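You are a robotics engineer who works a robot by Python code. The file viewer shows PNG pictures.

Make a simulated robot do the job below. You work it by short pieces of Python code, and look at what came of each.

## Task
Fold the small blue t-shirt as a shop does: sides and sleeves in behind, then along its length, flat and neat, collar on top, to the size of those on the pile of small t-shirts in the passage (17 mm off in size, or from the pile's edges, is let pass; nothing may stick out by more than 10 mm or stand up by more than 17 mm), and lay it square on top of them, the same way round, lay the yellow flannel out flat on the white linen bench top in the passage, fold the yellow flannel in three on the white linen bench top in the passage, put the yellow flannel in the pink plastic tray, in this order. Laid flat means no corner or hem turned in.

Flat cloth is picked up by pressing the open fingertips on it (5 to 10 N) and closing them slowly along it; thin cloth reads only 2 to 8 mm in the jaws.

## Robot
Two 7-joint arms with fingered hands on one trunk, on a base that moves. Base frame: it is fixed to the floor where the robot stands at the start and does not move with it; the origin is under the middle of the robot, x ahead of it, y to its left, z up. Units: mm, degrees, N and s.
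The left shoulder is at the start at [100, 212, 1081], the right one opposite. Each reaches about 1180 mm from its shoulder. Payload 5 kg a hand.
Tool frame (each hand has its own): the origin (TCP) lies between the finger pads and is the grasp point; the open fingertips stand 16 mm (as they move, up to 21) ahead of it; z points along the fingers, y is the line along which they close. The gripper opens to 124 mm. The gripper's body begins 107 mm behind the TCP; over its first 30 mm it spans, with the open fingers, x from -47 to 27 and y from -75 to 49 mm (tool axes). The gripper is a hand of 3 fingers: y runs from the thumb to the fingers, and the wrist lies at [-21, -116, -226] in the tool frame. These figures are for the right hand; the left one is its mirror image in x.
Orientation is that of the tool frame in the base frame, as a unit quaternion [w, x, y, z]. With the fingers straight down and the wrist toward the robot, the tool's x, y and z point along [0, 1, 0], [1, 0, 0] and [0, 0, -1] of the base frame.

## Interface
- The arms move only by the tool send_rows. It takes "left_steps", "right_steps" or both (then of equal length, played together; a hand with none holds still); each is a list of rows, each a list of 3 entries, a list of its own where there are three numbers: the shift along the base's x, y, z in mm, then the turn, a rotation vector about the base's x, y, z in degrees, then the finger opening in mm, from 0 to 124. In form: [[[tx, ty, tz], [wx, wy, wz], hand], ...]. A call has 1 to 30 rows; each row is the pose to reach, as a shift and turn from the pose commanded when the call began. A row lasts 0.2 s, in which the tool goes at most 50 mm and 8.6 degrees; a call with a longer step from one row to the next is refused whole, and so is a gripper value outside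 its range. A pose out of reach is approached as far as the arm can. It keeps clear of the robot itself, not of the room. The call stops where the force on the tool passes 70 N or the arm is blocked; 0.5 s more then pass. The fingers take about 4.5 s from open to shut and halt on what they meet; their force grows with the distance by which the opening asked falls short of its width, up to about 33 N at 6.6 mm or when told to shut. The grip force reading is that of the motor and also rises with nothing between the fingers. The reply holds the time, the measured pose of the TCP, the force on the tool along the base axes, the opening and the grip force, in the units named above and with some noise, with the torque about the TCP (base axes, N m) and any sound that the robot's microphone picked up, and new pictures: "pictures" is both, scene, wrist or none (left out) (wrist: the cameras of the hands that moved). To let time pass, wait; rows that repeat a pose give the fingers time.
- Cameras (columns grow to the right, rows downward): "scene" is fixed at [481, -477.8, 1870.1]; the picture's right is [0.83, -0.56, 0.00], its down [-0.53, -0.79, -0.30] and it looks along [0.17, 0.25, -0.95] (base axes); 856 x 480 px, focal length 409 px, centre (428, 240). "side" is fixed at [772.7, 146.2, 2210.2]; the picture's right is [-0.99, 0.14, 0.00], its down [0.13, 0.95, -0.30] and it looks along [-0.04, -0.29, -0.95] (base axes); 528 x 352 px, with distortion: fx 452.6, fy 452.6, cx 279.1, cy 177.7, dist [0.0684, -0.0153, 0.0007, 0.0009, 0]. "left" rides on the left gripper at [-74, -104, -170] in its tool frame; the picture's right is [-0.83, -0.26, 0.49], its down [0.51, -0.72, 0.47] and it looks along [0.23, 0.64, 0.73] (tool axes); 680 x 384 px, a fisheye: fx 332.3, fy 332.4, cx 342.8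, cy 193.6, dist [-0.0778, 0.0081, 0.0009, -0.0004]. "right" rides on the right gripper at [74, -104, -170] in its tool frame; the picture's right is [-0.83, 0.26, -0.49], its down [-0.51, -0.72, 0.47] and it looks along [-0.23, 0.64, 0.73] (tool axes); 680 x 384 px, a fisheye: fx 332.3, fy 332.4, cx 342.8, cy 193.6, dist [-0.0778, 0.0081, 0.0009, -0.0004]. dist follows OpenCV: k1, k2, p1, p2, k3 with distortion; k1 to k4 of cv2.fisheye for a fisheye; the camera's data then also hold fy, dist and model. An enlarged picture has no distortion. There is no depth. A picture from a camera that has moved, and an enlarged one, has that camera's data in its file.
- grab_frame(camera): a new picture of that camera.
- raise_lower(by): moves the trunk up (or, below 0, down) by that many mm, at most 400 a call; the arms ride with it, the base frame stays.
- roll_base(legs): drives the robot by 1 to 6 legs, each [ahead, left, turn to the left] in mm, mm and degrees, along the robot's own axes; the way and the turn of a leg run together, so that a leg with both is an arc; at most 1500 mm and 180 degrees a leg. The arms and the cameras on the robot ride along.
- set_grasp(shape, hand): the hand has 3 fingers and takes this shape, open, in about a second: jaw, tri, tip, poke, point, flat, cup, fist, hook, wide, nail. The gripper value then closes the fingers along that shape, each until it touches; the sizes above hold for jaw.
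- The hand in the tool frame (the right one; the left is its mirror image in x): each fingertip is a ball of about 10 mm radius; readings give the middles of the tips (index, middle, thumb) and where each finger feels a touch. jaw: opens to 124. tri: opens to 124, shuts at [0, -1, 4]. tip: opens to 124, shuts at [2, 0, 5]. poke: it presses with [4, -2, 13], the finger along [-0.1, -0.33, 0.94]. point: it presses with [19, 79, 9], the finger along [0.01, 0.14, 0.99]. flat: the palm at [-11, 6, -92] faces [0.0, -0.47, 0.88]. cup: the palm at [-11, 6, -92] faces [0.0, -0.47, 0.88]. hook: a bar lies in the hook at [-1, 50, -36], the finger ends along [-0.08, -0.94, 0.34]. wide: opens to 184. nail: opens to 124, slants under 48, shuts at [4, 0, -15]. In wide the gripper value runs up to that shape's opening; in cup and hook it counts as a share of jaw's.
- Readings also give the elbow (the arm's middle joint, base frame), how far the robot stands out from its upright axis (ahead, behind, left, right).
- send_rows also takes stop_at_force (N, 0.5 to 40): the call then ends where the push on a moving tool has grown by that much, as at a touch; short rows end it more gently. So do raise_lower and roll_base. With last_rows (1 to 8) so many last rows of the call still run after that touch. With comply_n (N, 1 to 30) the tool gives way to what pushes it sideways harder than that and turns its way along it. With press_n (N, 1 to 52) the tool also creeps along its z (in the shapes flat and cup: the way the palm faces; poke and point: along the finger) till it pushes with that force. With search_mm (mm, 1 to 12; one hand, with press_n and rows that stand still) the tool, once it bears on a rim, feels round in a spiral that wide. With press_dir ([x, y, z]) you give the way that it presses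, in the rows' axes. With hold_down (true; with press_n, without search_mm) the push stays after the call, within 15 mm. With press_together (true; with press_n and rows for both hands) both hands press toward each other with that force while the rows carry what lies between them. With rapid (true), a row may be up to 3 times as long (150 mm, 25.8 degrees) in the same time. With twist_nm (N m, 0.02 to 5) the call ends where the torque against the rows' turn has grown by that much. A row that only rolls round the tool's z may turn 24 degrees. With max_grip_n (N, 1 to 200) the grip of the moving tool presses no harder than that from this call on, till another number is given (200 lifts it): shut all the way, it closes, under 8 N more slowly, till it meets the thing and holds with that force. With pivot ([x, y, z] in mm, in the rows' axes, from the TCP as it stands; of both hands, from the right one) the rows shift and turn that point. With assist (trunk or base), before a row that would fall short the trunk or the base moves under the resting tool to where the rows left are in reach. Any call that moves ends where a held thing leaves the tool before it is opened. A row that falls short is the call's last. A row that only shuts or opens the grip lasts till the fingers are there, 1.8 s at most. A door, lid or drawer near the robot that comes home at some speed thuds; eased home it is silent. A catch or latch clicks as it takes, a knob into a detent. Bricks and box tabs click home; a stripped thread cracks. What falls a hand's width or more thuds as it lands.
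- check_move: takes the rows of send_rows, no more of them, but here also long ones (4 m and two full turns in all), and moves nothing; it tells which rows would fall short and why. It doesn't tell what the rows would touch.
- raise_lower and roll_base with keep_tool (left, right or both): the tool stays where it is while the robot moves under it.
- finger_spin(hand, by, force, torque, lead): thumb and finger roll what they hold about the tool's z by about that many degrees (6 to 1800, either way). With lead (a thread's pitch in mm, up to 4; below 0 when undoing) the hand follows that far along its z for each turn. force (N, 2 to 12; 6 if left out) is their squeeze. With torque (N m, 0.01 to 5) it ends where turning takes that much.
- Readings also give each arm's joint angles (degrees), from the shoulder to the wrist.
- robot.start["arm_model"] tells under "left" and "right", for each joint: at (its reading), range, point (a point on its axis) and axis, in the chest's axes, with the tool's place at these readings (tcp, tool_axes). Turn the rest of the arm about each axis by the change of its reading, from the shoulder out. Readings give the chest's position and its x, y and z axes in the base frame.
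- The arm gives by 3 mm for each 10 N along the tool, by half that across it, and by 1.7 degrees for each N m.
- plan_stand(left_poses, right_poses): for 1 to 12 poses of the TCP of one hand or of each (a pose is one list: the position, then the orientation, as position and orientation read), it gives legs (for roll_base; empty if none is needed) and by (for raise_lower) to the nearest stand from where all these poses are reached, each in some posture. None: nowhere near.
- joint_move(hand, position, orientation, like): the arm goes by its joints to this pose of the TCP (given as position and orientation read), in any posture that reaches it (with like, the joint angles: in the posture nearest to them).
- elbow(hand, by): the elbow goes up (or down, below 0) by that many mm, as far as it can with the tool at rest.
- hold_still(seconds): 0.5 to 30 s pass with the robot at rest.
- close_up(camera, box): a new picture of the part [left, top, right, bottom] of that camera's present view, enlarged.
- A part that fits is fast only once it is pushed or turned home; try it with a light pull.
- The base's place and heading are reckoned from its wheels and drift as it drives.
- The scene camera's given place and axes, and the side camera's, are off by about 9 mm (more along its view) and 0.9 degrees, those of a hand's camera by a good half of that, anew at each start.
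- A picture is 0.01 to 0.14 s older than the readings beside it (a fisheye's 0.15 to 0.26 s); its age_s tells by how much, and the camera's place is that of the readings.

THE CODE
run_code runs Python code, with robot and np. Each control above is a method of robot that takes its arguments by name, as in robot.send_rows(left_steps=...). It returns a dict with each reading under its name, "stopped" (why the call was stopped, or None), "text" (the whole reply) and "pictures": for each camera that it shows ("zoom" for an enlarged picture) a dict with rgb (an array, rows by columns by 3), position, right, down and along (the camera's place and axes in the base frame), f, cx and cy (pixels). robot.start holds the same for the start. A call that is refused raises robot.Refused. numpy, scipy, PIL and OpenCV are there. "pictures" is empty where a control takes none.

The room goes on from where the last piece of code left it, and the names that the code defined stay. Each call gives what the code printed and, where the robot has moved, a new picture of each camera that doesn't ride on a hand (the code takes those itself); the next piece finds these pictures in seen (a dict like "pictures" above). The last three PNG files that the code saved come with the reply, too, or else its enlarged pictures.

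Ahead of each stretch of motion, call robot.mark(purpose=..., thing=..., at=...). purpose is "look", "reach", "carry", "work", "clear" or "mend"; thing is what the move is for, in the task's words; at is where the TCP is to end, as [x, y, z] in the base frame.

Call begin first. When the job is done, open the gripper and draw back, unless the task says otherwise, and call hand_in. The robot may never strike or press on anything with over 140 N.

Request:
begin()

```text
The code runs in /workdir/runs/start0.
clock: 0.0
left_position: [837.6, -51.5, 1071.2]
left_orientation: [0.0, 0.708, 0.707, -0.001]
left_contact_force: [0.0, 0.0, 0.0]
left_moment: [0.0, 0.0, 0.0]
left_grip_width: 123.7
left_grip_force: 0.1
left_shape: jaw
left_fingertips: [[-8.6, 70.7, 4.2], [16.7, 71.9, 5.6], [0.4, -72.7, 1.9]]
left_joint angles: [130.9, 20.3, -69.6, 90.1, 59.7, -96.8, 62.4]
left_elbow: [557.9, 346.7, 1129.0]
right_position: [465.0, -516.0, 1095.8]
right_orientation: [-0.003, 0.708, 0.707, 0.0]
right_contact_force: [0.0, 0.0, 0.0]
right_moment: [0.0, 0.0, 0.0]
right_grip_width: 123.7
right_grip_force: 0.0
right_shape: jaw
right_fingertips: [[9.4, 70.6, 4.5], [-16.3, 72.6, 4.6], [-0.2, -71.6, 1.7]]
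right_joint angles: [-1.9, 77.1, 83.5, 126.9, 92.3, -98.3, 24.6]
right_elbow: [59.0, -686.1, 1021.9]
trunk travel left (down, up): [-269.0, 294.0]
robot x, y, heading: [-2.2, 0.3, -0.0]
stands out: [940.0, 300.0, 440.0, 760.0]
chest position: [84.2, 0.1, 1092.6]
chest axes: [[0.8045, 0.0001, -0.5939], [-0.0001, 1.0, 0.0], [0.5939, 0.0001, 0.8045]]
at 0 s; pictures: scene, side
```

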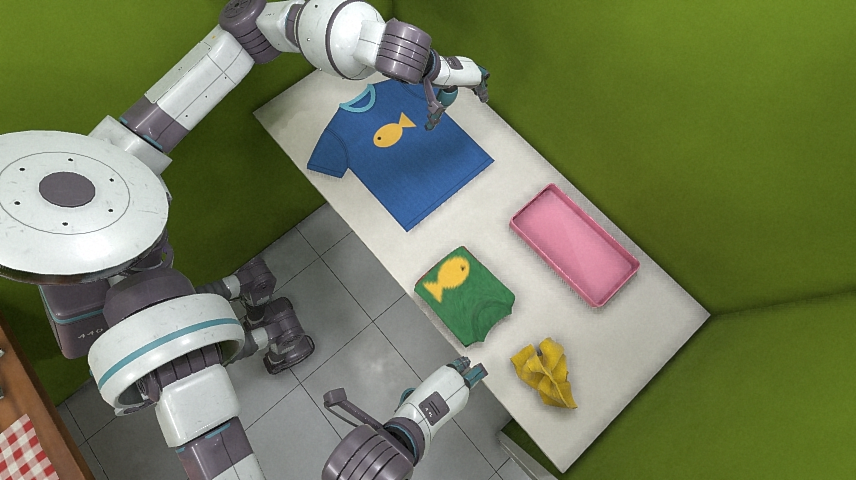

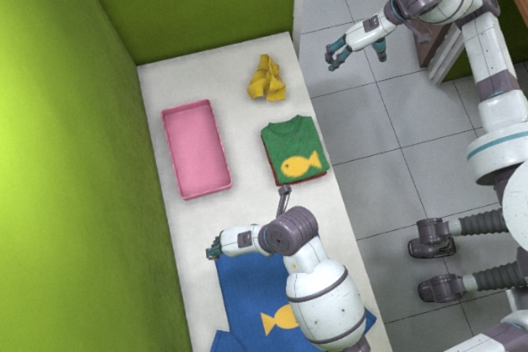

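```python
import json, cv2
from PIL import Image
print(robot.start.keys())
for k,v in robot.start['pictures'].items():
    print(k,{a:(b if a!='rgb' else b.shape) for a,b in v.items()})
print(json.dumps(robot.start['arm_model']))
z1=robot.close_up(camera='scene',box=[280,50,520,250])
z2=robot.close_up(camera='scene',box=[390,220,610,420])
z3=robot.close_up(camera='side',box=[140,20,360,220])
for z in (z1,z2,z3): print({k:{a:(b if a!='rgb' else b.shape) for a,b in v.items()} for k,v in z['pictures'].items()})
```

```text
dict_keys(['stopped', 'text', 'clock', 'left_position', 'left_orientation', 'left_contact_force', 'left_moment', 'left_grip_width', 'left_grip_force', 'left_shape', 'left_fingertips', 'left_joint angles', 'left_elbow', 'right_position', 'right_orientation', 'right_contact_force', 'right_moment', 'right_grip_width', 'right_grip_force', 'right_shape', 'right_fingertips', 'right_joint angles', 'right_elbow', 'trunk travel left (down, up)', 'robot x, y, heading', 'stands out', 'chest position', 'chest axes', 'pictures', 'arm_model'])
scene {'position': array([ 481. , -477.8, 1870.1]), 'right': array([ 0.8309, -0.5564,  0.    ]), 'down': array([-0.5299, -0.7914, -0.3047]), 'along': array([ 0.1695,  0.2532, -0.9524]), 'f': 409.2, 'cx': 428.0, 'cy': 240.0, 'age_s': 0.043, 'rgb': (480, 856, 3)}
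right {'position': array([ 362.3, -443.7, 1267.9]), 'right': array([ 0.2623, -0.8325,  0.488 ]), 'down': array([-0.7235, -0.5043, -0.4714]), 'along': array([ 0.6386, -0.2295, -0.7345]), 'f': 332.3, 'cx': 342.8, 'cy': 193.6, 'fy': 332.4, 'dist': array([-0.0778,  0.0081,  0.0009, -0.0004]), 'model': 'fisheye', 'age_s': 0.241, 'rgb': (384, 680, 3)}
left {'position': array([ 734. , -124.2, 1242.5]), 'right': array([-0.2634, -0.8309, -0.49  ]), 'down': array([-0.7215,  0.5069, -0.4717]), 'along': array([ 0.6404,  0.2293, -0.733 ]), 'f': 332.3, 'cx': 342.8, 'cy': 193.6, 'fy': 332.4, 'dist': array([-0.0778,  0.0081,  0.0009, -0.0004]), 'model': 'fisheye', 'age_s': 0.221, 'rgb': (384, 680, 3)}
side {'position': array([ 772.7,  146.2, 2210.2]), 'right': array([-0.99  ,  0.1411,  0.    ]), 'down': array([ 0.1347,  0.9453, -0.2972]), 'along': array([-0.0419, -0.2942, -0.9548]), 'f': 452.6, 'cx': 279.1, 'cy': 177.7, 'fy': 452.6, 'dist': array([ 0.0684, -0.0153,  0.0007,  0.0009,  0.    ]), 'model': 'radial', 'age_s': 0.018, 'rgb': (352, 528, 3)}
{"left": {"at": [130.95, 20.34, -69.58, 90.12, 59.66, -96.82, 62.4], "range": [[-66.0, 170.0], [-23.0, 147.0], [-147.0, 147.0], [2.0, 144.0], [-164.0, 164.0], [-115.0, 115.0], [-172.0, 172.0]], "point": [[20.0, 127.9, 0.0], [20.0, 211.7, 0.0], [121.6, 261.6, 88.2], [359.4, 346.5, 311.1], [387.1, 234.6, 400.4], [391.9, -29.5, 543.3], [444.6, -29.6, 527.6]], "axis": [[0.0, -1.0, 0.0], [-0.6554, 0.0, 0.7553], [-0.7082, -0.3476, -0.6145], [0.7058, -0.3272, -0.6283], [-0.0159, 0.8794, -0.4758], [-0.2547, -0.4637, -0.8486], [-0.9582, 0.0024, 0.2862]], "slides": [false, false, false, false, false, false, false], "tcp": [618.8, -51.4, 430.4], "tool_axes": [[0.0022, 1.0, -0.0011], [0.8052, -0.0011, 0.593], [0.593, -0.0022, -0.8052]]}, "right": {"at":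 [-1.93, 77.14, 83.54, 126.94, 92.34, -98.28, 24.64], "range": [[-66.0, 170.0], [-23.0, 147.0], [-147.0, 147.0], [2.0, 144.0], [-164.0, 164.0], [-115.0, 115.0], [-172.0, 172.0]], "point": [[20.0, -128.0, 0.0], [20.0, -211.7, 0.0], [18.9, -351.7, -31.9], [21.6, -686.1, -71.8], [41.6, -661.0, 70.4], [77.7, -538.2, 342.1], [130.4, -538.0, 326.2]], "axis": [[0.0, -1.0, 0.0], [-0.9994, 0.0, 0.0336], [-0.0075, -0.9749, -0.2224], [-0.9894, -0.0251, 0.143], [0.1204, 0.4091, 0.9045], [0.1215, -0.9104, 0.3956], [0.9576, 0.0026, -0.288]], "slides": [false, false, false, false, false, false, false], "tcp": [304.4, -516.0, 228.8], "tool_axes": [[-0.0015, 1.0, 0.0041], [0.8063, -0.0012, 0.5915], [0.5915, 0.0042, -0.8063]]}}
{'zoom': {'position': array([ 481. , -477.8, 1870.1]), 'right': array([ 0.8309, -0.5564,  0.    ]), 'down': array([-0.5299, -0.7914, -0.3047]), 'along': array([ 0.1695,  0.2532, -0.9524]), 'f': 982.0, 'cx': 495.2, 'cy': 456.0, 'age_s': 0.043, 'rgb': (480, 856, 3)}}
{'zoom': {'position': array([ 481. , -477.8, 1870.1]), 'right': array([ 0.8309, -0.5564,  0.    ]), 'down': array([-0.5299, -0.7914, -0.3047]), 'along': array([ 0.1695,  0.2532, -0.9524]), 'f': 982.0, 'cx': 255.2, 'cy': 48.0, 'age_s': 0.043, 'rgb': (480, 856, 3)}}
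{'zoom': {'position': array([ 772.7,  146.2, 2210.2]), 'right': array([-0.99  ,  0.1411,  0.    ]), 'down': array([ 0.1347,  0.9453, -0.2972]), 'along': array([-0.0419, -0.2942, -0.9548]), 'f': 806.3, 'cx': 315.3, 'cy': 278.7, 'age_s': 0.018, 'rgb': (354, 528, 3)}}
at 0 s; pictures: 002_zoom.png, 003_zoom.png, 004_zoom.png
```

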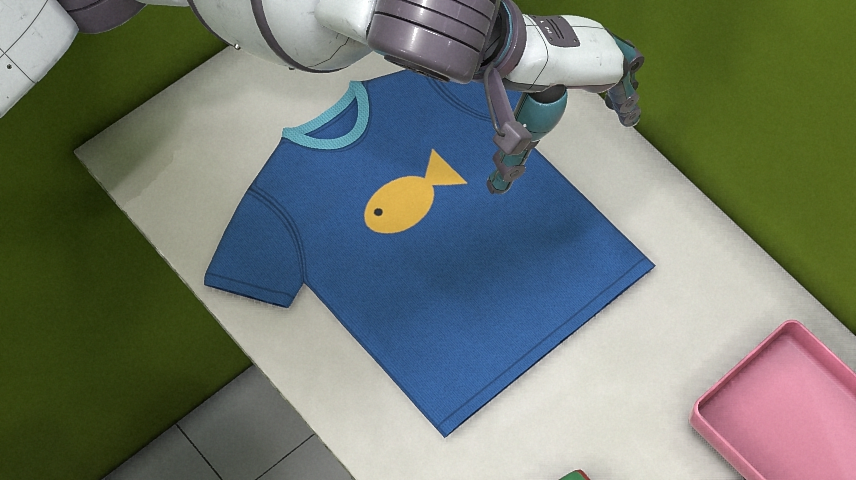

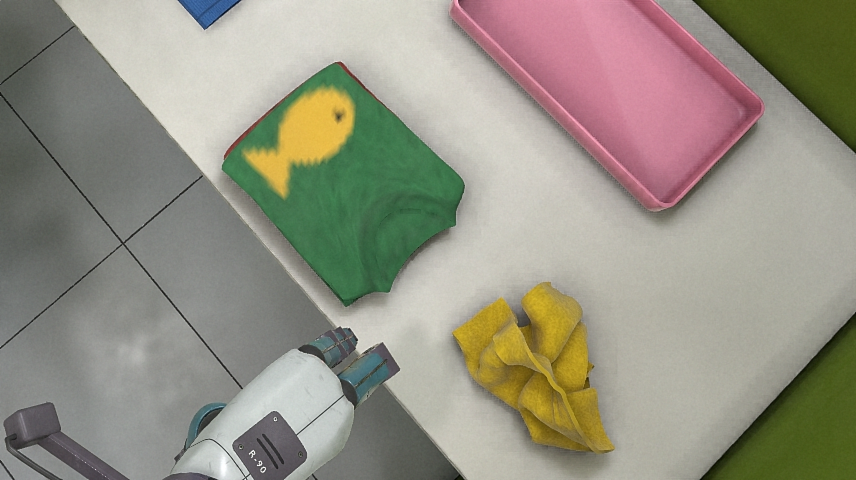

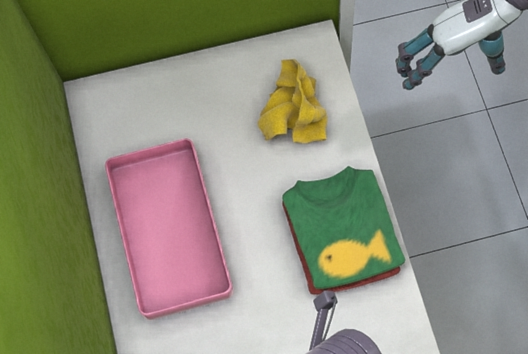

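```python
def save(p,name,scale=1):
    im=Image.fromarray(p['rgb'] if isinstance(p,dict) else p)
    if scale!=1: im=im.resize((int(im.width*scale),int(im.height*scale)),Image.LANCZOS)
    im.save(name)
def ray(c,u,v):
    f=c['f']; fy=c.get('fy',f)
    m=c.get('model')
    if m=='fisheye':
        K=np.array([[f,0,c['cx']],[0,fy,c['cy']],[0,0,1.]])
        x,y=cv2.fisheye.undistortPoints(np.array([[[u,v]]],float),K,np.array(c['dist'],float))[0,0]
    elif m=='radial':
        K=np.array([[f,0,c['cx']],[0,fy,c['cy']],[0,0,1.]])
        x,y=cv2.undistortPoints(np.array([[[u,v]]],float),K,np.array(c['dist'],float))[0,0]
    else:
        x,y=(u-c['cx'])/f,(v-c['cy'])/fy
    d=x*np.array(c['right'])+y*np.array(c['down'])+np.array(c['along'])
    return np.array(c['position'],float),d/np.linalg.norm(d)
def hit(c,u,v,z):
    o,d=ray(c,u,v); return o+d*(z-o[2])/d[2]
def proj(c,P):
    P=np.atleast_2d(np.array(P,float))-np.array(c['position'])
    X=np.stack([P@c['right'],P@c['down'],P@c['along']],1)
    f=c['f']; fy=c.get('fy',f); m=c.get('model')
    x=X[:,0]/X[:,2]; y=X[:,1]/X[:,2]
    if m=='fisheye':
        r=np.hypot(X[:,0],X[:,1]); th=np.arctan2(r,X[:,2]); k=c['dist']
        td=th*(1+k[0]*th**2+k[1]*th**4+k[2]*th**6+k[3]*th**8)
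        x=X[:,0]/np.maximum(r,1e-9)*td; y=X[:,1]/np.maximum(r,1e-9)*td
    elif m=='radial':
        k1,k2,p1,p2,k3=c['dist']; r2=x*x+y*y; s=1+k1*r2+k2*r2**2+k3*r2**3
        x,y=x*s+2*p1*x*y+p2*(r2+2*x*x), y*s+p1*(r2+2*y*y)+2*p2*x*y
    return np.stack([f*x+c['cx'],fy*y+c['cy']],1)
def tri(obs):
    A=np.zeros((3,3));b=np.zeros(3);rs=[]
    for c,u,v in obs:
        o,d=ray(c,u,v);M=np.eye(3)-np.outer(d,d);A+=M;b+=M@o;rs.append((o,M))
    P=np.linalg.solve(A,b)
    return P.round(1),[round(float(np.linalg.norm(M@(P-o))),1) for o,M in rs]
S0=robot.start['pictures']
save(S0['left'],'l.png',1.5);save(S0['right'],'r.png',1.5);save(S0['side'],'s.png',2)
```

```text
at 0 s; pictures: l.png, r.png, s.png
```

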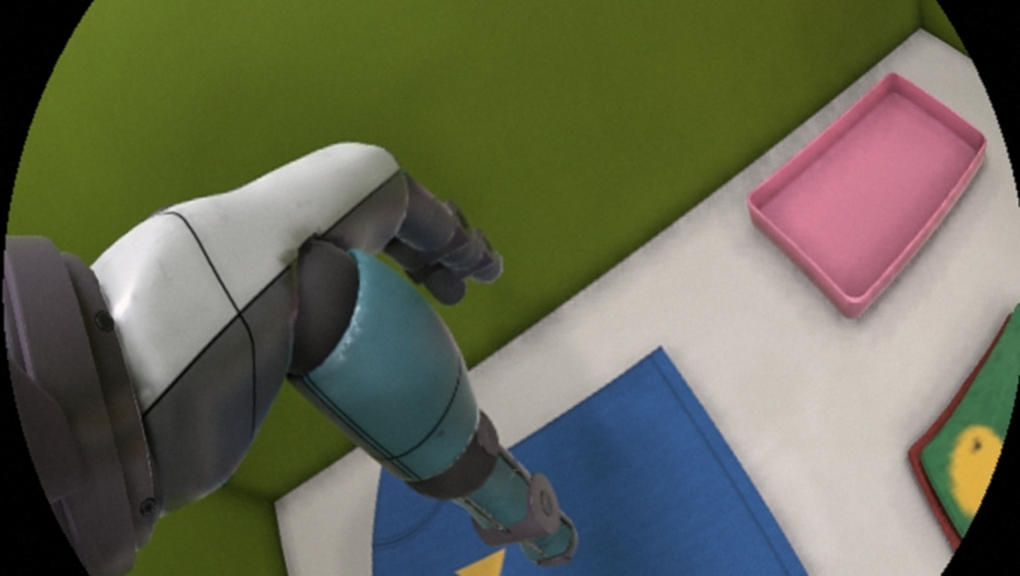

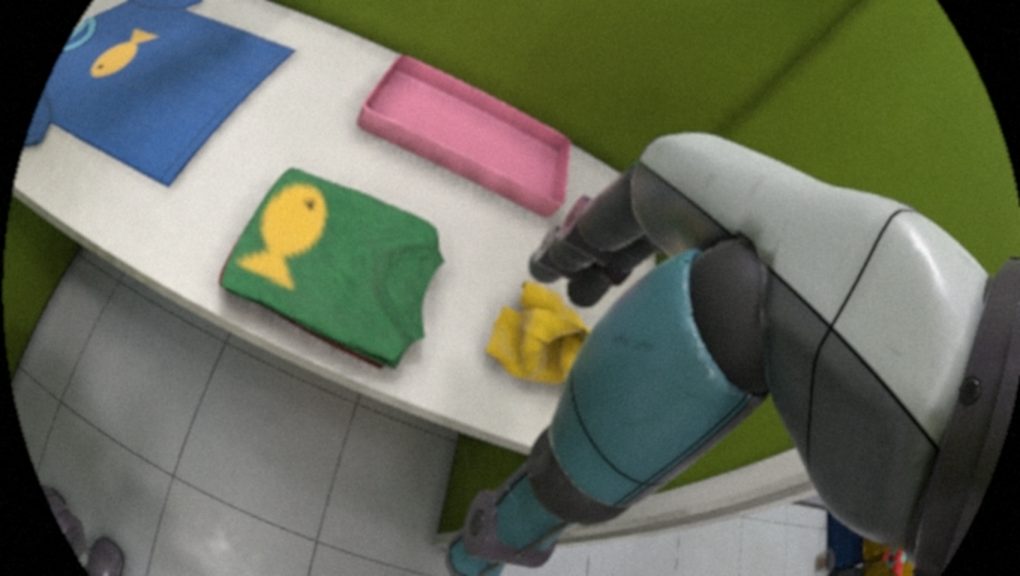

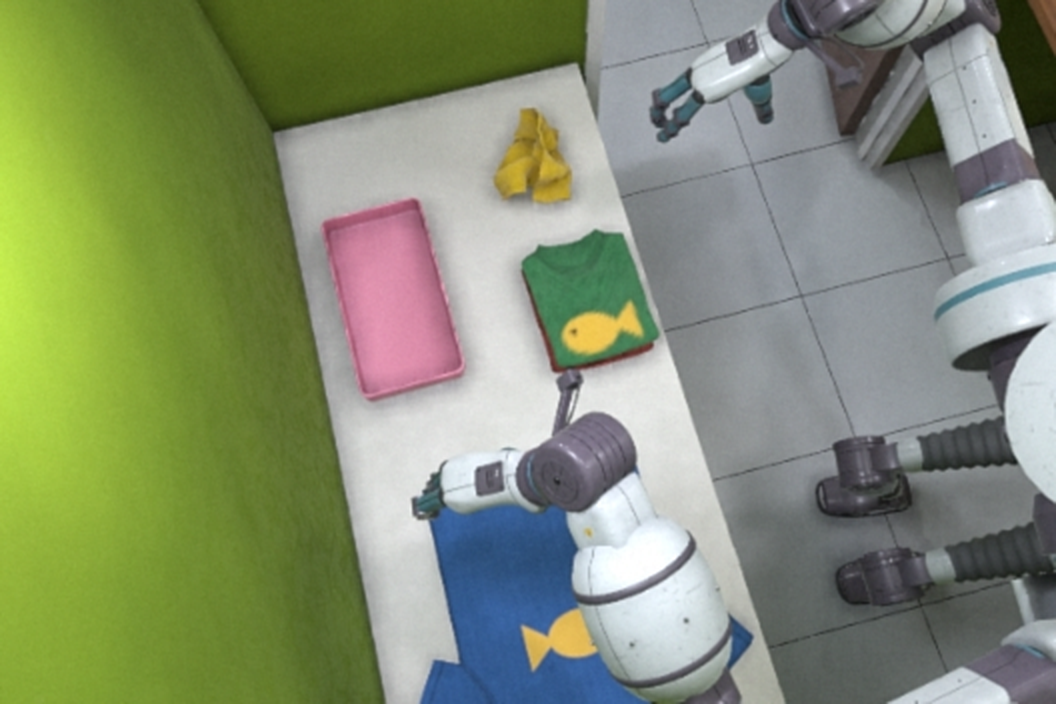

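```python
Z1=z1['pictures']['zoom'];Z2=z2['pictures']['zoom'];Z3=z3['pictures']['zoom']
L0,R0,SC,SD=S0['left'],S0['right'],S0['scene'],S0['side']
def s15(u,v): return (u+.5)/1.5-.5,(v+.5)/1.5-.5
print('hem far',tri([(Z1,655,265),(L0,*s15(661,346)),(R0,*s15(296,50))]))
print('hem near',tri([(Z1,446,437),(R0,*s15(169,185))]))
print('bench far right corner',tri([(SC,711,315),(L0,*s15(920,28)),(Z3,64,81)]))
print('bench near right corner',tri([(SC,563,473),(Z3,331,20)]))
print('fish eye',tri([(Z1,378,212),(R0,*s15(100,68))]))
print('fish eye pile',tri([(Z2,339,116),(R0,*s15(310,204)),(Z3,328,257),(L0,*s15(975,444))]))
print('fish tail',tri([(Z1,432,149),(SD,260.5,312.5),(R0,*s15(137,29))]))
print('fish tail',tri([(Z1,467,183),(R0,*s15(157,35)),(L0,*s15(505,549))]))
print('pile collar pt',tri([(Z2,455,226),(R0,*s15(443,262)),(Z3,298,181)]))
print('pile collar pt',tri([(Z2,389,292),(R0,*s15(423,337)),(Z3,349,166)]))
print('pile sh',tri([(Z2,346,306),(R0,*s15(396,366)),(Z3,372,170)]))
```

```text
hem far (array([ 962.3, -106.1,  803.8]), [7.3, 5.5, 2.9])
hem near (array([ 639.4, -138.8,  786.3]), [0.4, 0.4])
bench far right corner (array([1150.7, -766. ,  805.3]), [11.7, 5.7, 6.3])
bench near right corner (array([ 608.3, -832.9,  804.5]), [8.5, 8.5])
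fish eye (array([730.9, 160.2, 786.3]), [0.3, 0.3])
fish eye pile (array([ 690.4, -319.1,  837.2]), [6.7, 5.4, 8.0, 1.2])
fish tail (array([812.3, 138. , 844. ]), [22.4, 21.3, 18.1])
fish tail (array([835. , 117.4, 807. ]), [5.5, 1.4, 4.9])
pile collar pt (array([ 724.4, -481.5,  827.9]), [7.2, 7.2, 10.6])
pile collar pt (array([ 625.9, -498. ,  827.1]), [8.3, 7.3, 10.6])
pile sh (array([ 582.9, -485.6,  822. ]), [7.0, 7.9, 9.7])
at 0 s; pictures: none, as the robot has not moved
```

```python
from PIL import ImageDraw
def ortho(c,z,x0=500,x1=1200,y0=-850,y1=520,s=1.0,grid=50,name=None,pts=None):
    # picture: up = +x, left = +y
    W=int((y1-y0)*s);H=int((x1-x0)*s)
    yy=y1-(np.arange(W)+.5)/s; xx=x1-(np.arange(H)+.5)/s
    Y,X=np.meshgrid(yy,xx)
    P=np.stack([X.ravel(),Y.ravel(),np.full(X.size,z)],1)
    uv=proj(c,P).astype(np.float32)
    im=cv2.remap(c['rgb'],uv[:,0].reshape(H,W),uv[:,1].reshape(H,W),cv2.INTER_CUBIC)
    raw=im.copy()
    im=Image.fromarray(im);d=ImageDraw.Draw(im,'RGBA')
    if grid:
        for x in range(int(np.ceil(x0/grid))*grid,int(x1),grid):
            d.line([(0,(x1-x)*s),(W,(x1-x)*s)],fill=(0,0,0,50));d.text((2,(x1-x)*s-11),str(x),fill=(255,0,0,255))
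        for y in range(int(np.ceil(y0/grid))*grid,int(y1),grid):
            d.line([((y1-y)*s,0),((y1-y)*s,H)],fill=(0,0,0,50));d.text(((y1-y)*s+2,2),str(y),fill=(255,0,0,255))
    if pts is not None:
        for p in pts:
            u,v=(y1-p[1])*s,(x1-p[0])*s; d.ellipse([u-3,v-3,u+3,v+3],outline=(255,0,255,255))
    if name: im.save(name)
    return raw
ortho(SC,795,name='o1.png');ortho(SD,795,name='o2.png');ortho(R0,795,name='o3.png');
```

```text
at 0 s; pictures: o1.png, o2.png, o3.png
```

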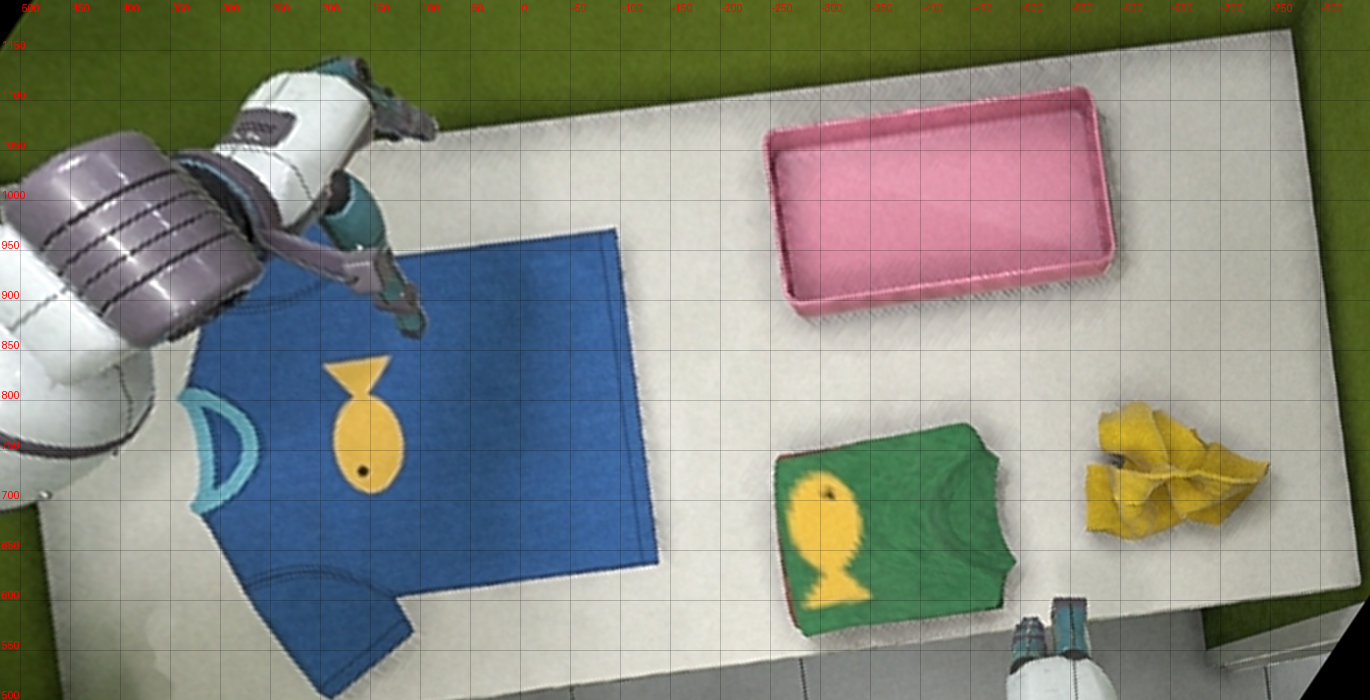

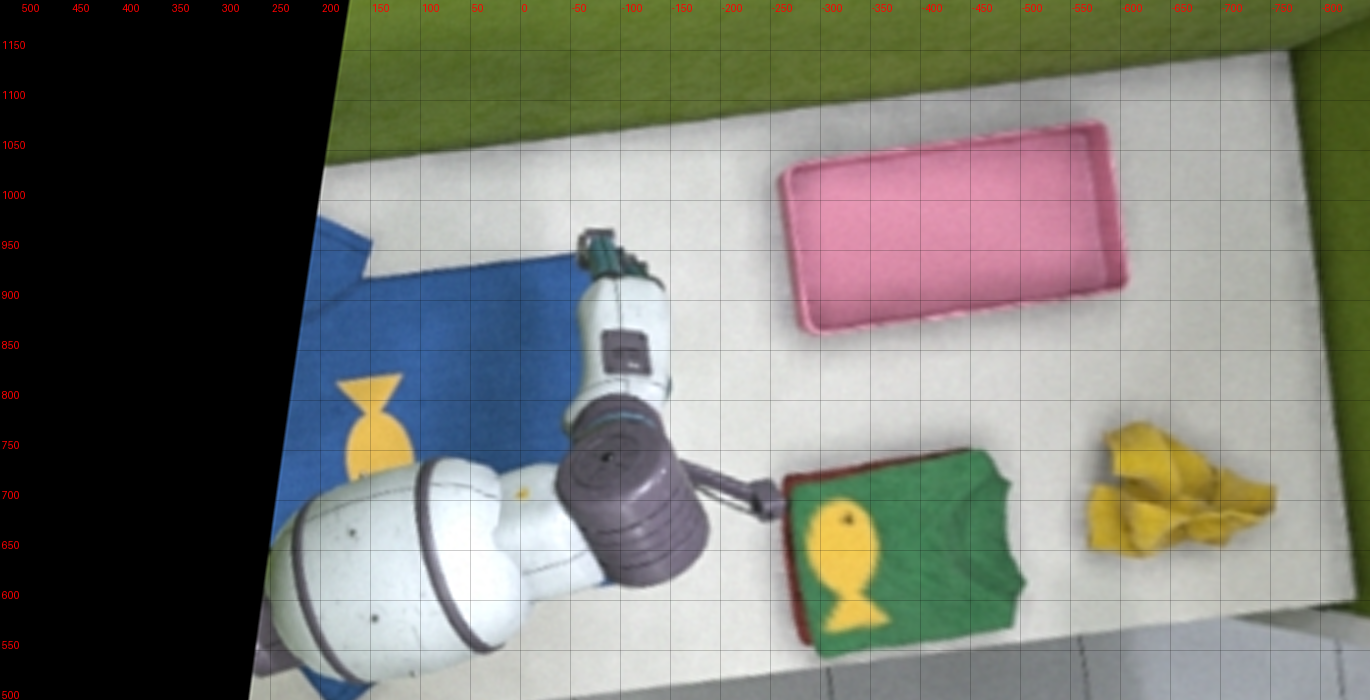

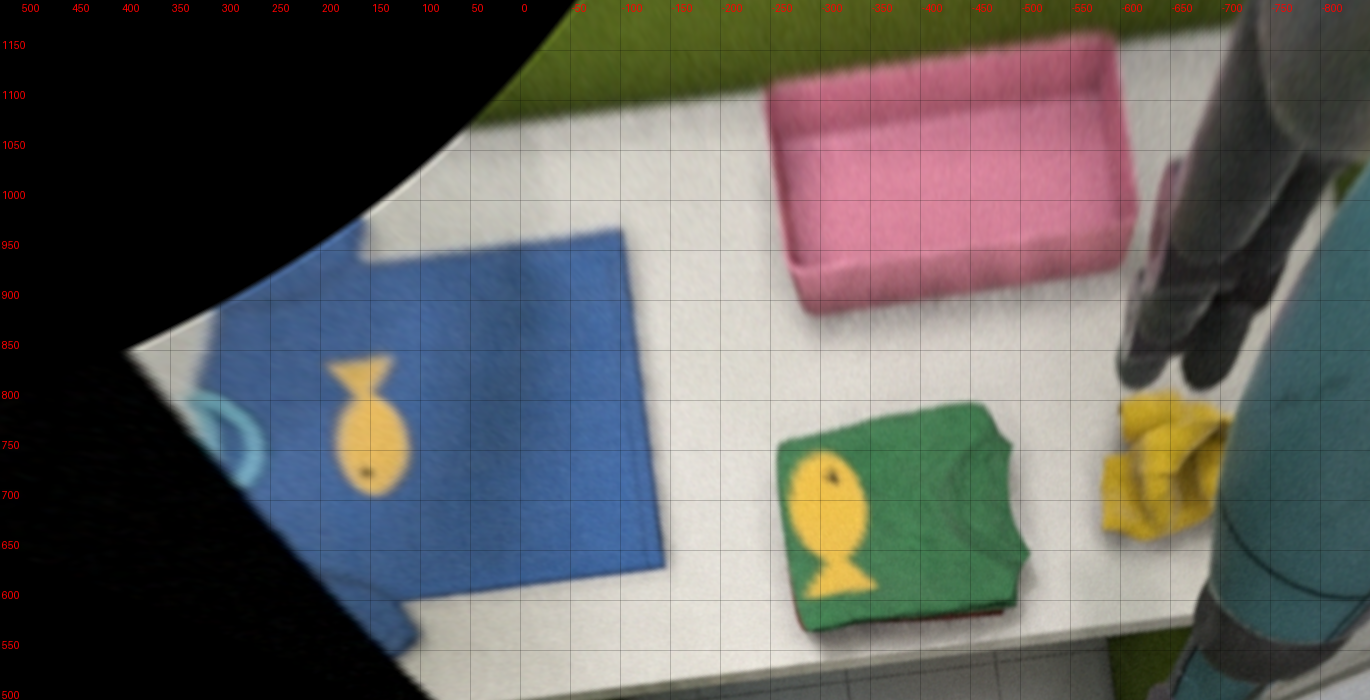

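```python
ortho(SC,0,x0=-700,x1=1300,y0=-1400,y1=1000,s=0.5,grid=100,name='o1.png');ortho(SD,0,x0=-700,x1=1300,y0=-1400,y1=1000,s=0.5,grid=100,name='o2.png')
print('left near corner',hit(Z1,76,151,795),hit(Z1,228,47,795))
print('floor wall',hit(SC,326,204,0),hit(SC,255,256,0),hit(SC,58,404,0),hit(SC,88,382,0))
z=robot.close_up(camera='scene',box=[295,75,395,185]); save(z['pictures']['zoom'],'z.png')
r=robot.check_move(left_steps=[[[-170,350,-200],[0,0,0],50]])
print(r)
```

```text
left near corner [455.16055928 445.33637439 795.        ] [694.73980217 478.41616216 795.        ]
floor wall [499.18982446 454.66372691   0.        ] [ 88.28245397 409.40999097   0.        ] [-9.01191728e+02  2.86447603e+02 -2.27373675e-13] [-764.57905481  301.38395954    0.        ]
{'stopped': None, 'text': 'every row is in reach\nleft fingertips at the last pose, as now bent (base frame): [[739.0, 290.0, 867.0], [740.0, 315.0, 866.0], [596.0, 299.0, 869.0]]', 'every row is in reach': '', 'left fingertips at the last pose, as now bent (base frame)': [[739.0, 290.0, 867.0], [740.0, 315.0, 866.0], [596.0, 299.0, 869.0]], 'pictures': {}}
at 0 s; pictures: scene, side, o1.png, o2.png, z.png
```

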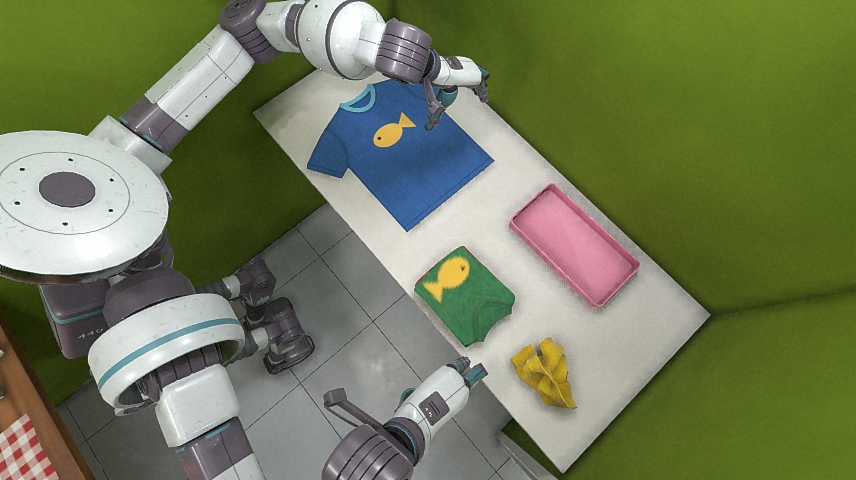

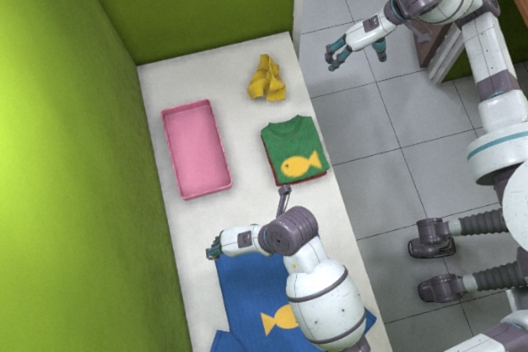

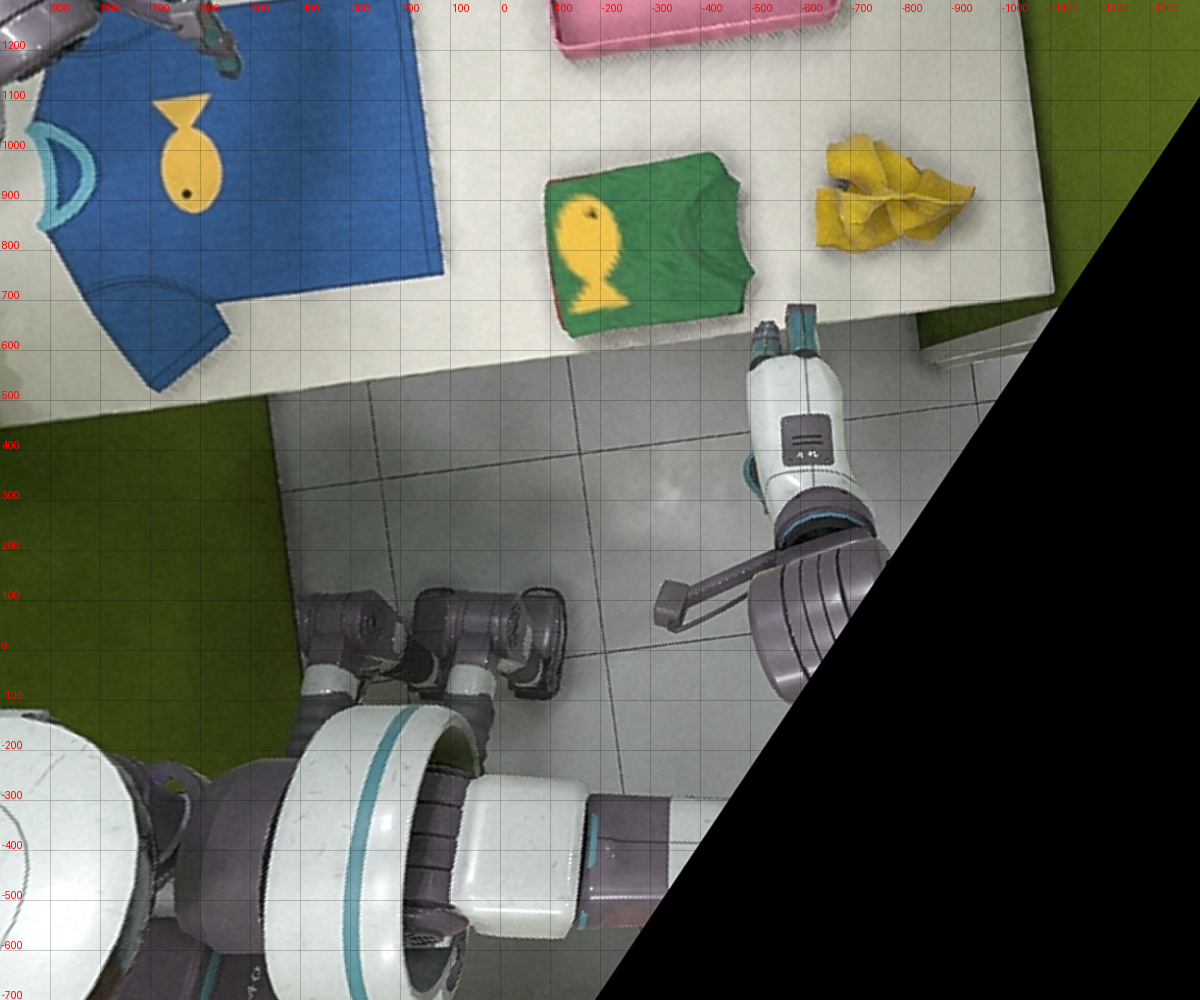

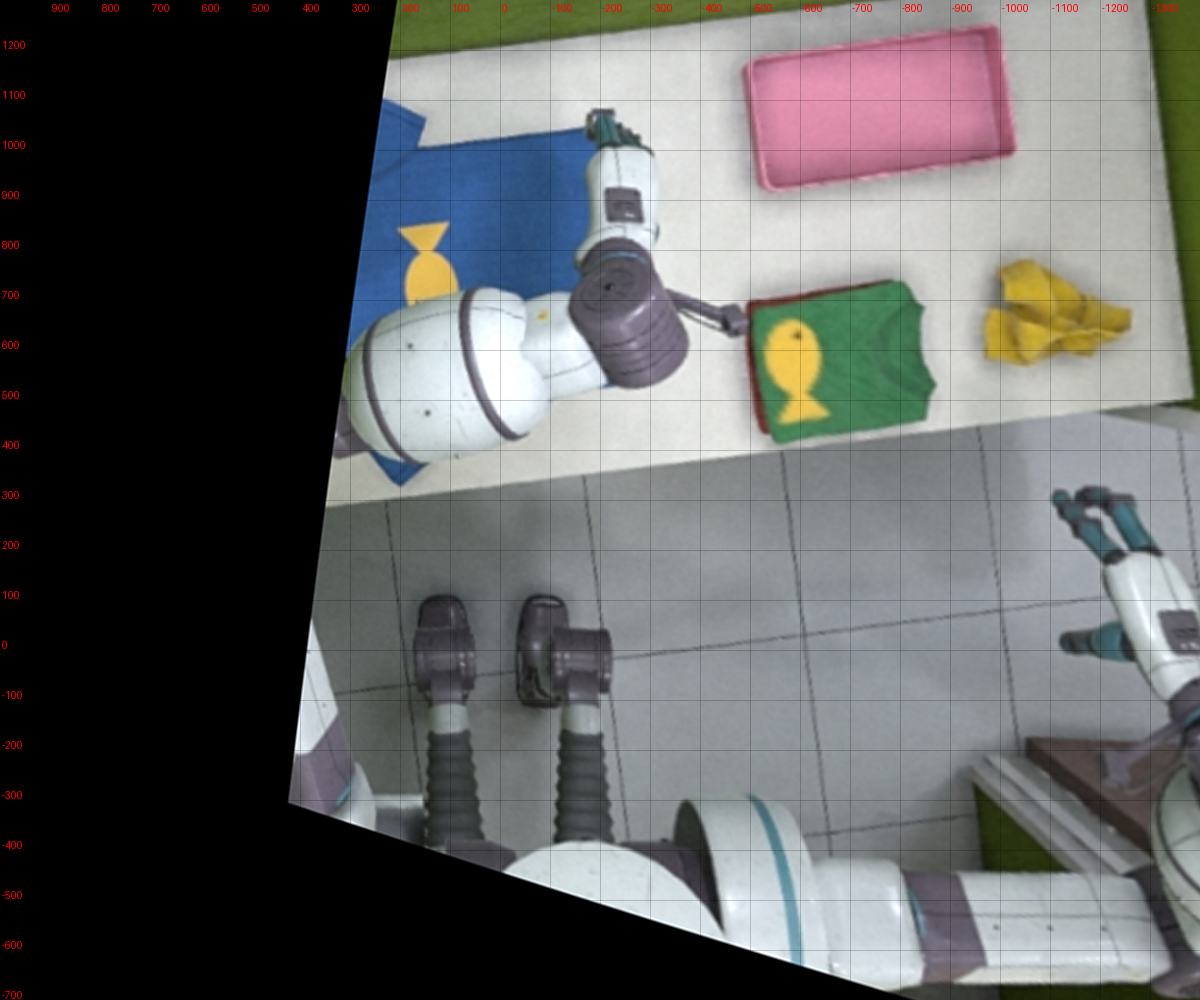

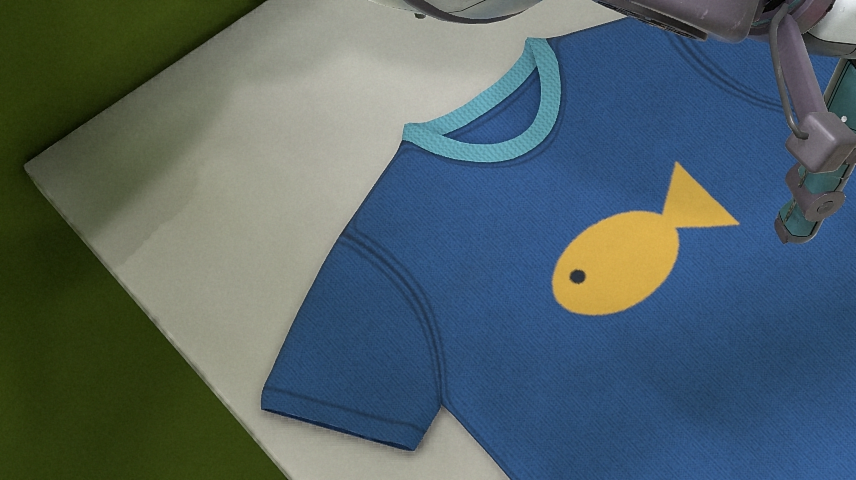

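```python
za=robot.close_up(camera='scene',box=[290,130,370,190])['pictures']['zoom']; save(za,'a.png')
zb=robot.close_up(camera='scene',box=[390,150,510,240])['pictures']['zoom']; save(zb,'b.png')
zc=robot.close_up(camera='scene',box=[400,238,530,355])['pictures']['zoom']; save(zc,'c.png')
```

```text
at 0 s; pictures: a.png, b.png, c.png
```

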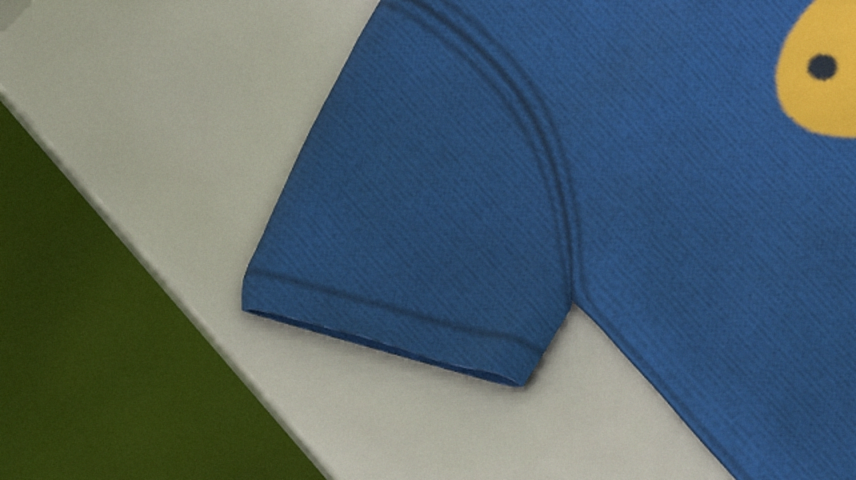

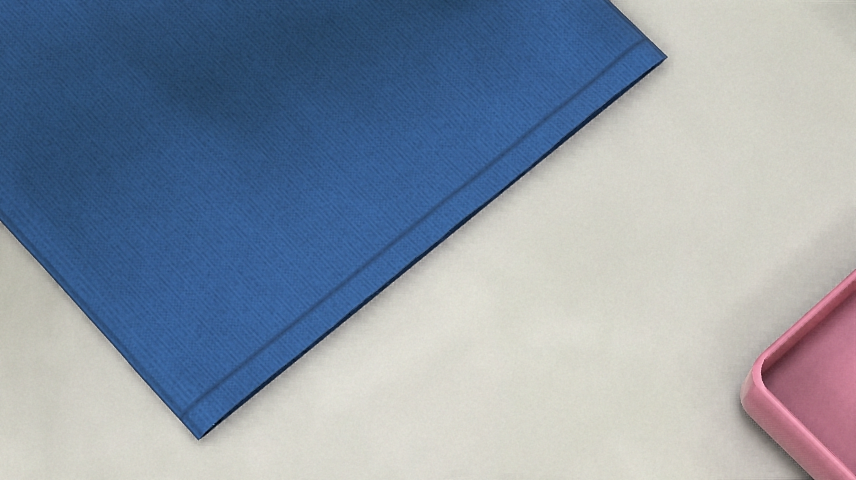

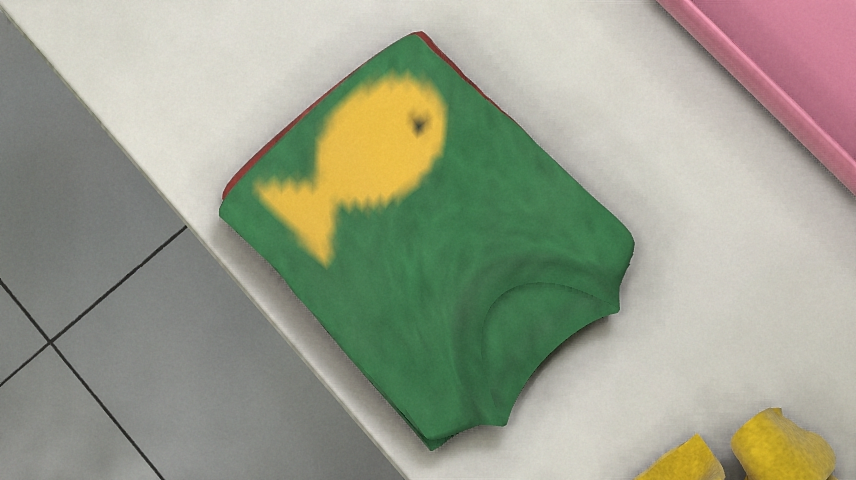

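```python
from scipy.spatial.transform import Rotation as Rot
def Rq(q): return Rot.from_quat([q[1],q[2],q[3],q[0]])
def tips(r,h):
    return np.array(r[h+'_position'])+Rq(r[h+'_orientation']).apply(np.array(r[h+'_fingertips']))
def zoom(cam,box):
    return robot.close_up(camera=cam,box=[int(round(b)) for b in box])['pictures']['zoom']
def zoomat(cam,P,w=40,ref=None):
    c=ref or {'scene':SC,'side':SD}[cam]
    u,v=proj(c,P)[0]; H,W=c['rgb'].shape[:2]; h=w*H/W
    u=min(max(u,w),W-w); v=min(max(v,h),H-h)
    return zoom(cam,[u-w,v-h,u+w,v+h])
def overlay(c,P,rad=None,col=(255,0,0)):
    im=Image.fromarray(c['rgb']);d=ImageDraw.Draw(im)
    P=np.atleast_2d(P)
    for p,(u,v) in zip(P,proj(c,P)):
        r=3 if rad is None else rad*c['f']/((p-c['position'])@c['along'])
        d.ellipse([u-r,v-r,u+r,v+r],outline=col)
    return np.array(im)
def grid_imgs(ims,name,cols=2):
    H=max(i.shape[0] for i in ims);W=max(i.shape[1] for i in ims)
    rows=(len(ims)+cols-1)//cols
    out=np.zeros((H*rows,W*cols,3),np.uint8)
    for k,i in enumerate(ims): out[(k//cols)*H:(k//cols)*H+i.shape[0],(k%cols)*W:(k%cols)*W+i.shape[1]]=i
    save(out,name)
st=robot.start
TL,TR=tips(st,'left'),tips(st,'right')
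A1=zoomat('scene',TL.mean(0),70);A2=zoomat('scene',TR.mean(0),70);A3=zoomat('side',TL.mean(0),44);A4=zoomat('side',TR.mean(0),44)
grid_imgs([overlay(A1,TL,10),overlay(A2,TR,10)],'a.png',1)
grid_imgs([overlay(A3,TL,10),overlay(A4,TR,10)],'b.png',1)
grid_imgs([overlay(L0,TL,10),overlay(R0,TR,10)],'c.png',1)
print(proj(A1,TL),proj(A2,TR),proj(A3,TL),proj(A4,TR),proj(L0,TL),proj(R0,TR))
```

```text
[[544.7883848  203.90563136]
 [507.96296936 157.91931746]
 [217.12269929 365.92649742]] [[536.79199483 112.98396657]
 [592.47455882 184.93203969]
 [149.85255316 431.76382979]] [[146.4736719  166.43488349]
 [149.99828222 227.03682911]
 [486.78995485 139.18138934]] [[169.50515936 211.31023167]
 [155.74516045 164.13871114]
 [466.97814073 152.00707168]] [[325.83568922 179.96128422]
 [300.47227986 196.27722242]
 [371.21773479 366.52033605]] [[357.86412894 180.26615523]
 [384.80896939 195.36025838]
 [313.71355657 365.1843586 ]]
at 0 s; pictures: a.png, b.png, c.png
```

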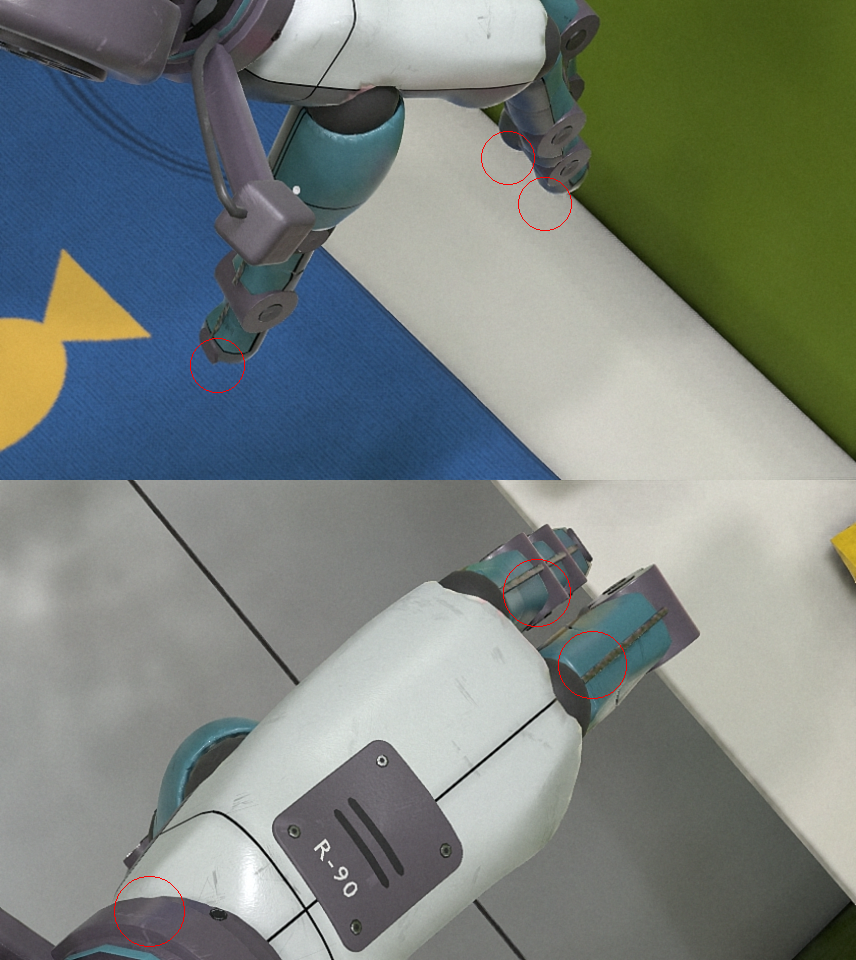

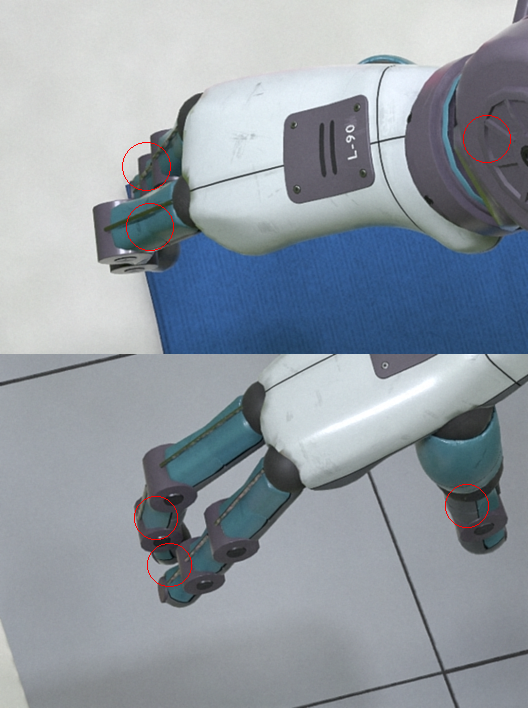

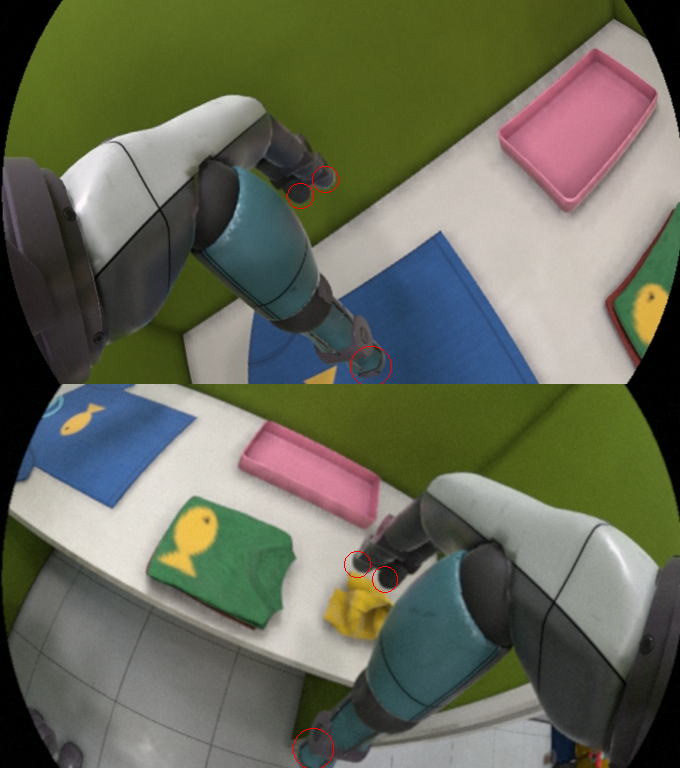

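```python
B1=zoom('right',[20,0,220,130]);B2=zoom('right',[130,90,330,260]);B3=zoom('left',[420,10,680,260])
save(B1,'a.png');save(B2,'b.png');save(B3,'c.png')
print(B1['rgb'].shape,B2['rgb'].shape,B3['rgb'].shape)
```

```text
(680, 680, 3) (680, 680, 3) (680, 680, 3)
at 0 s; pictures: a.png, b.png, c.png
```

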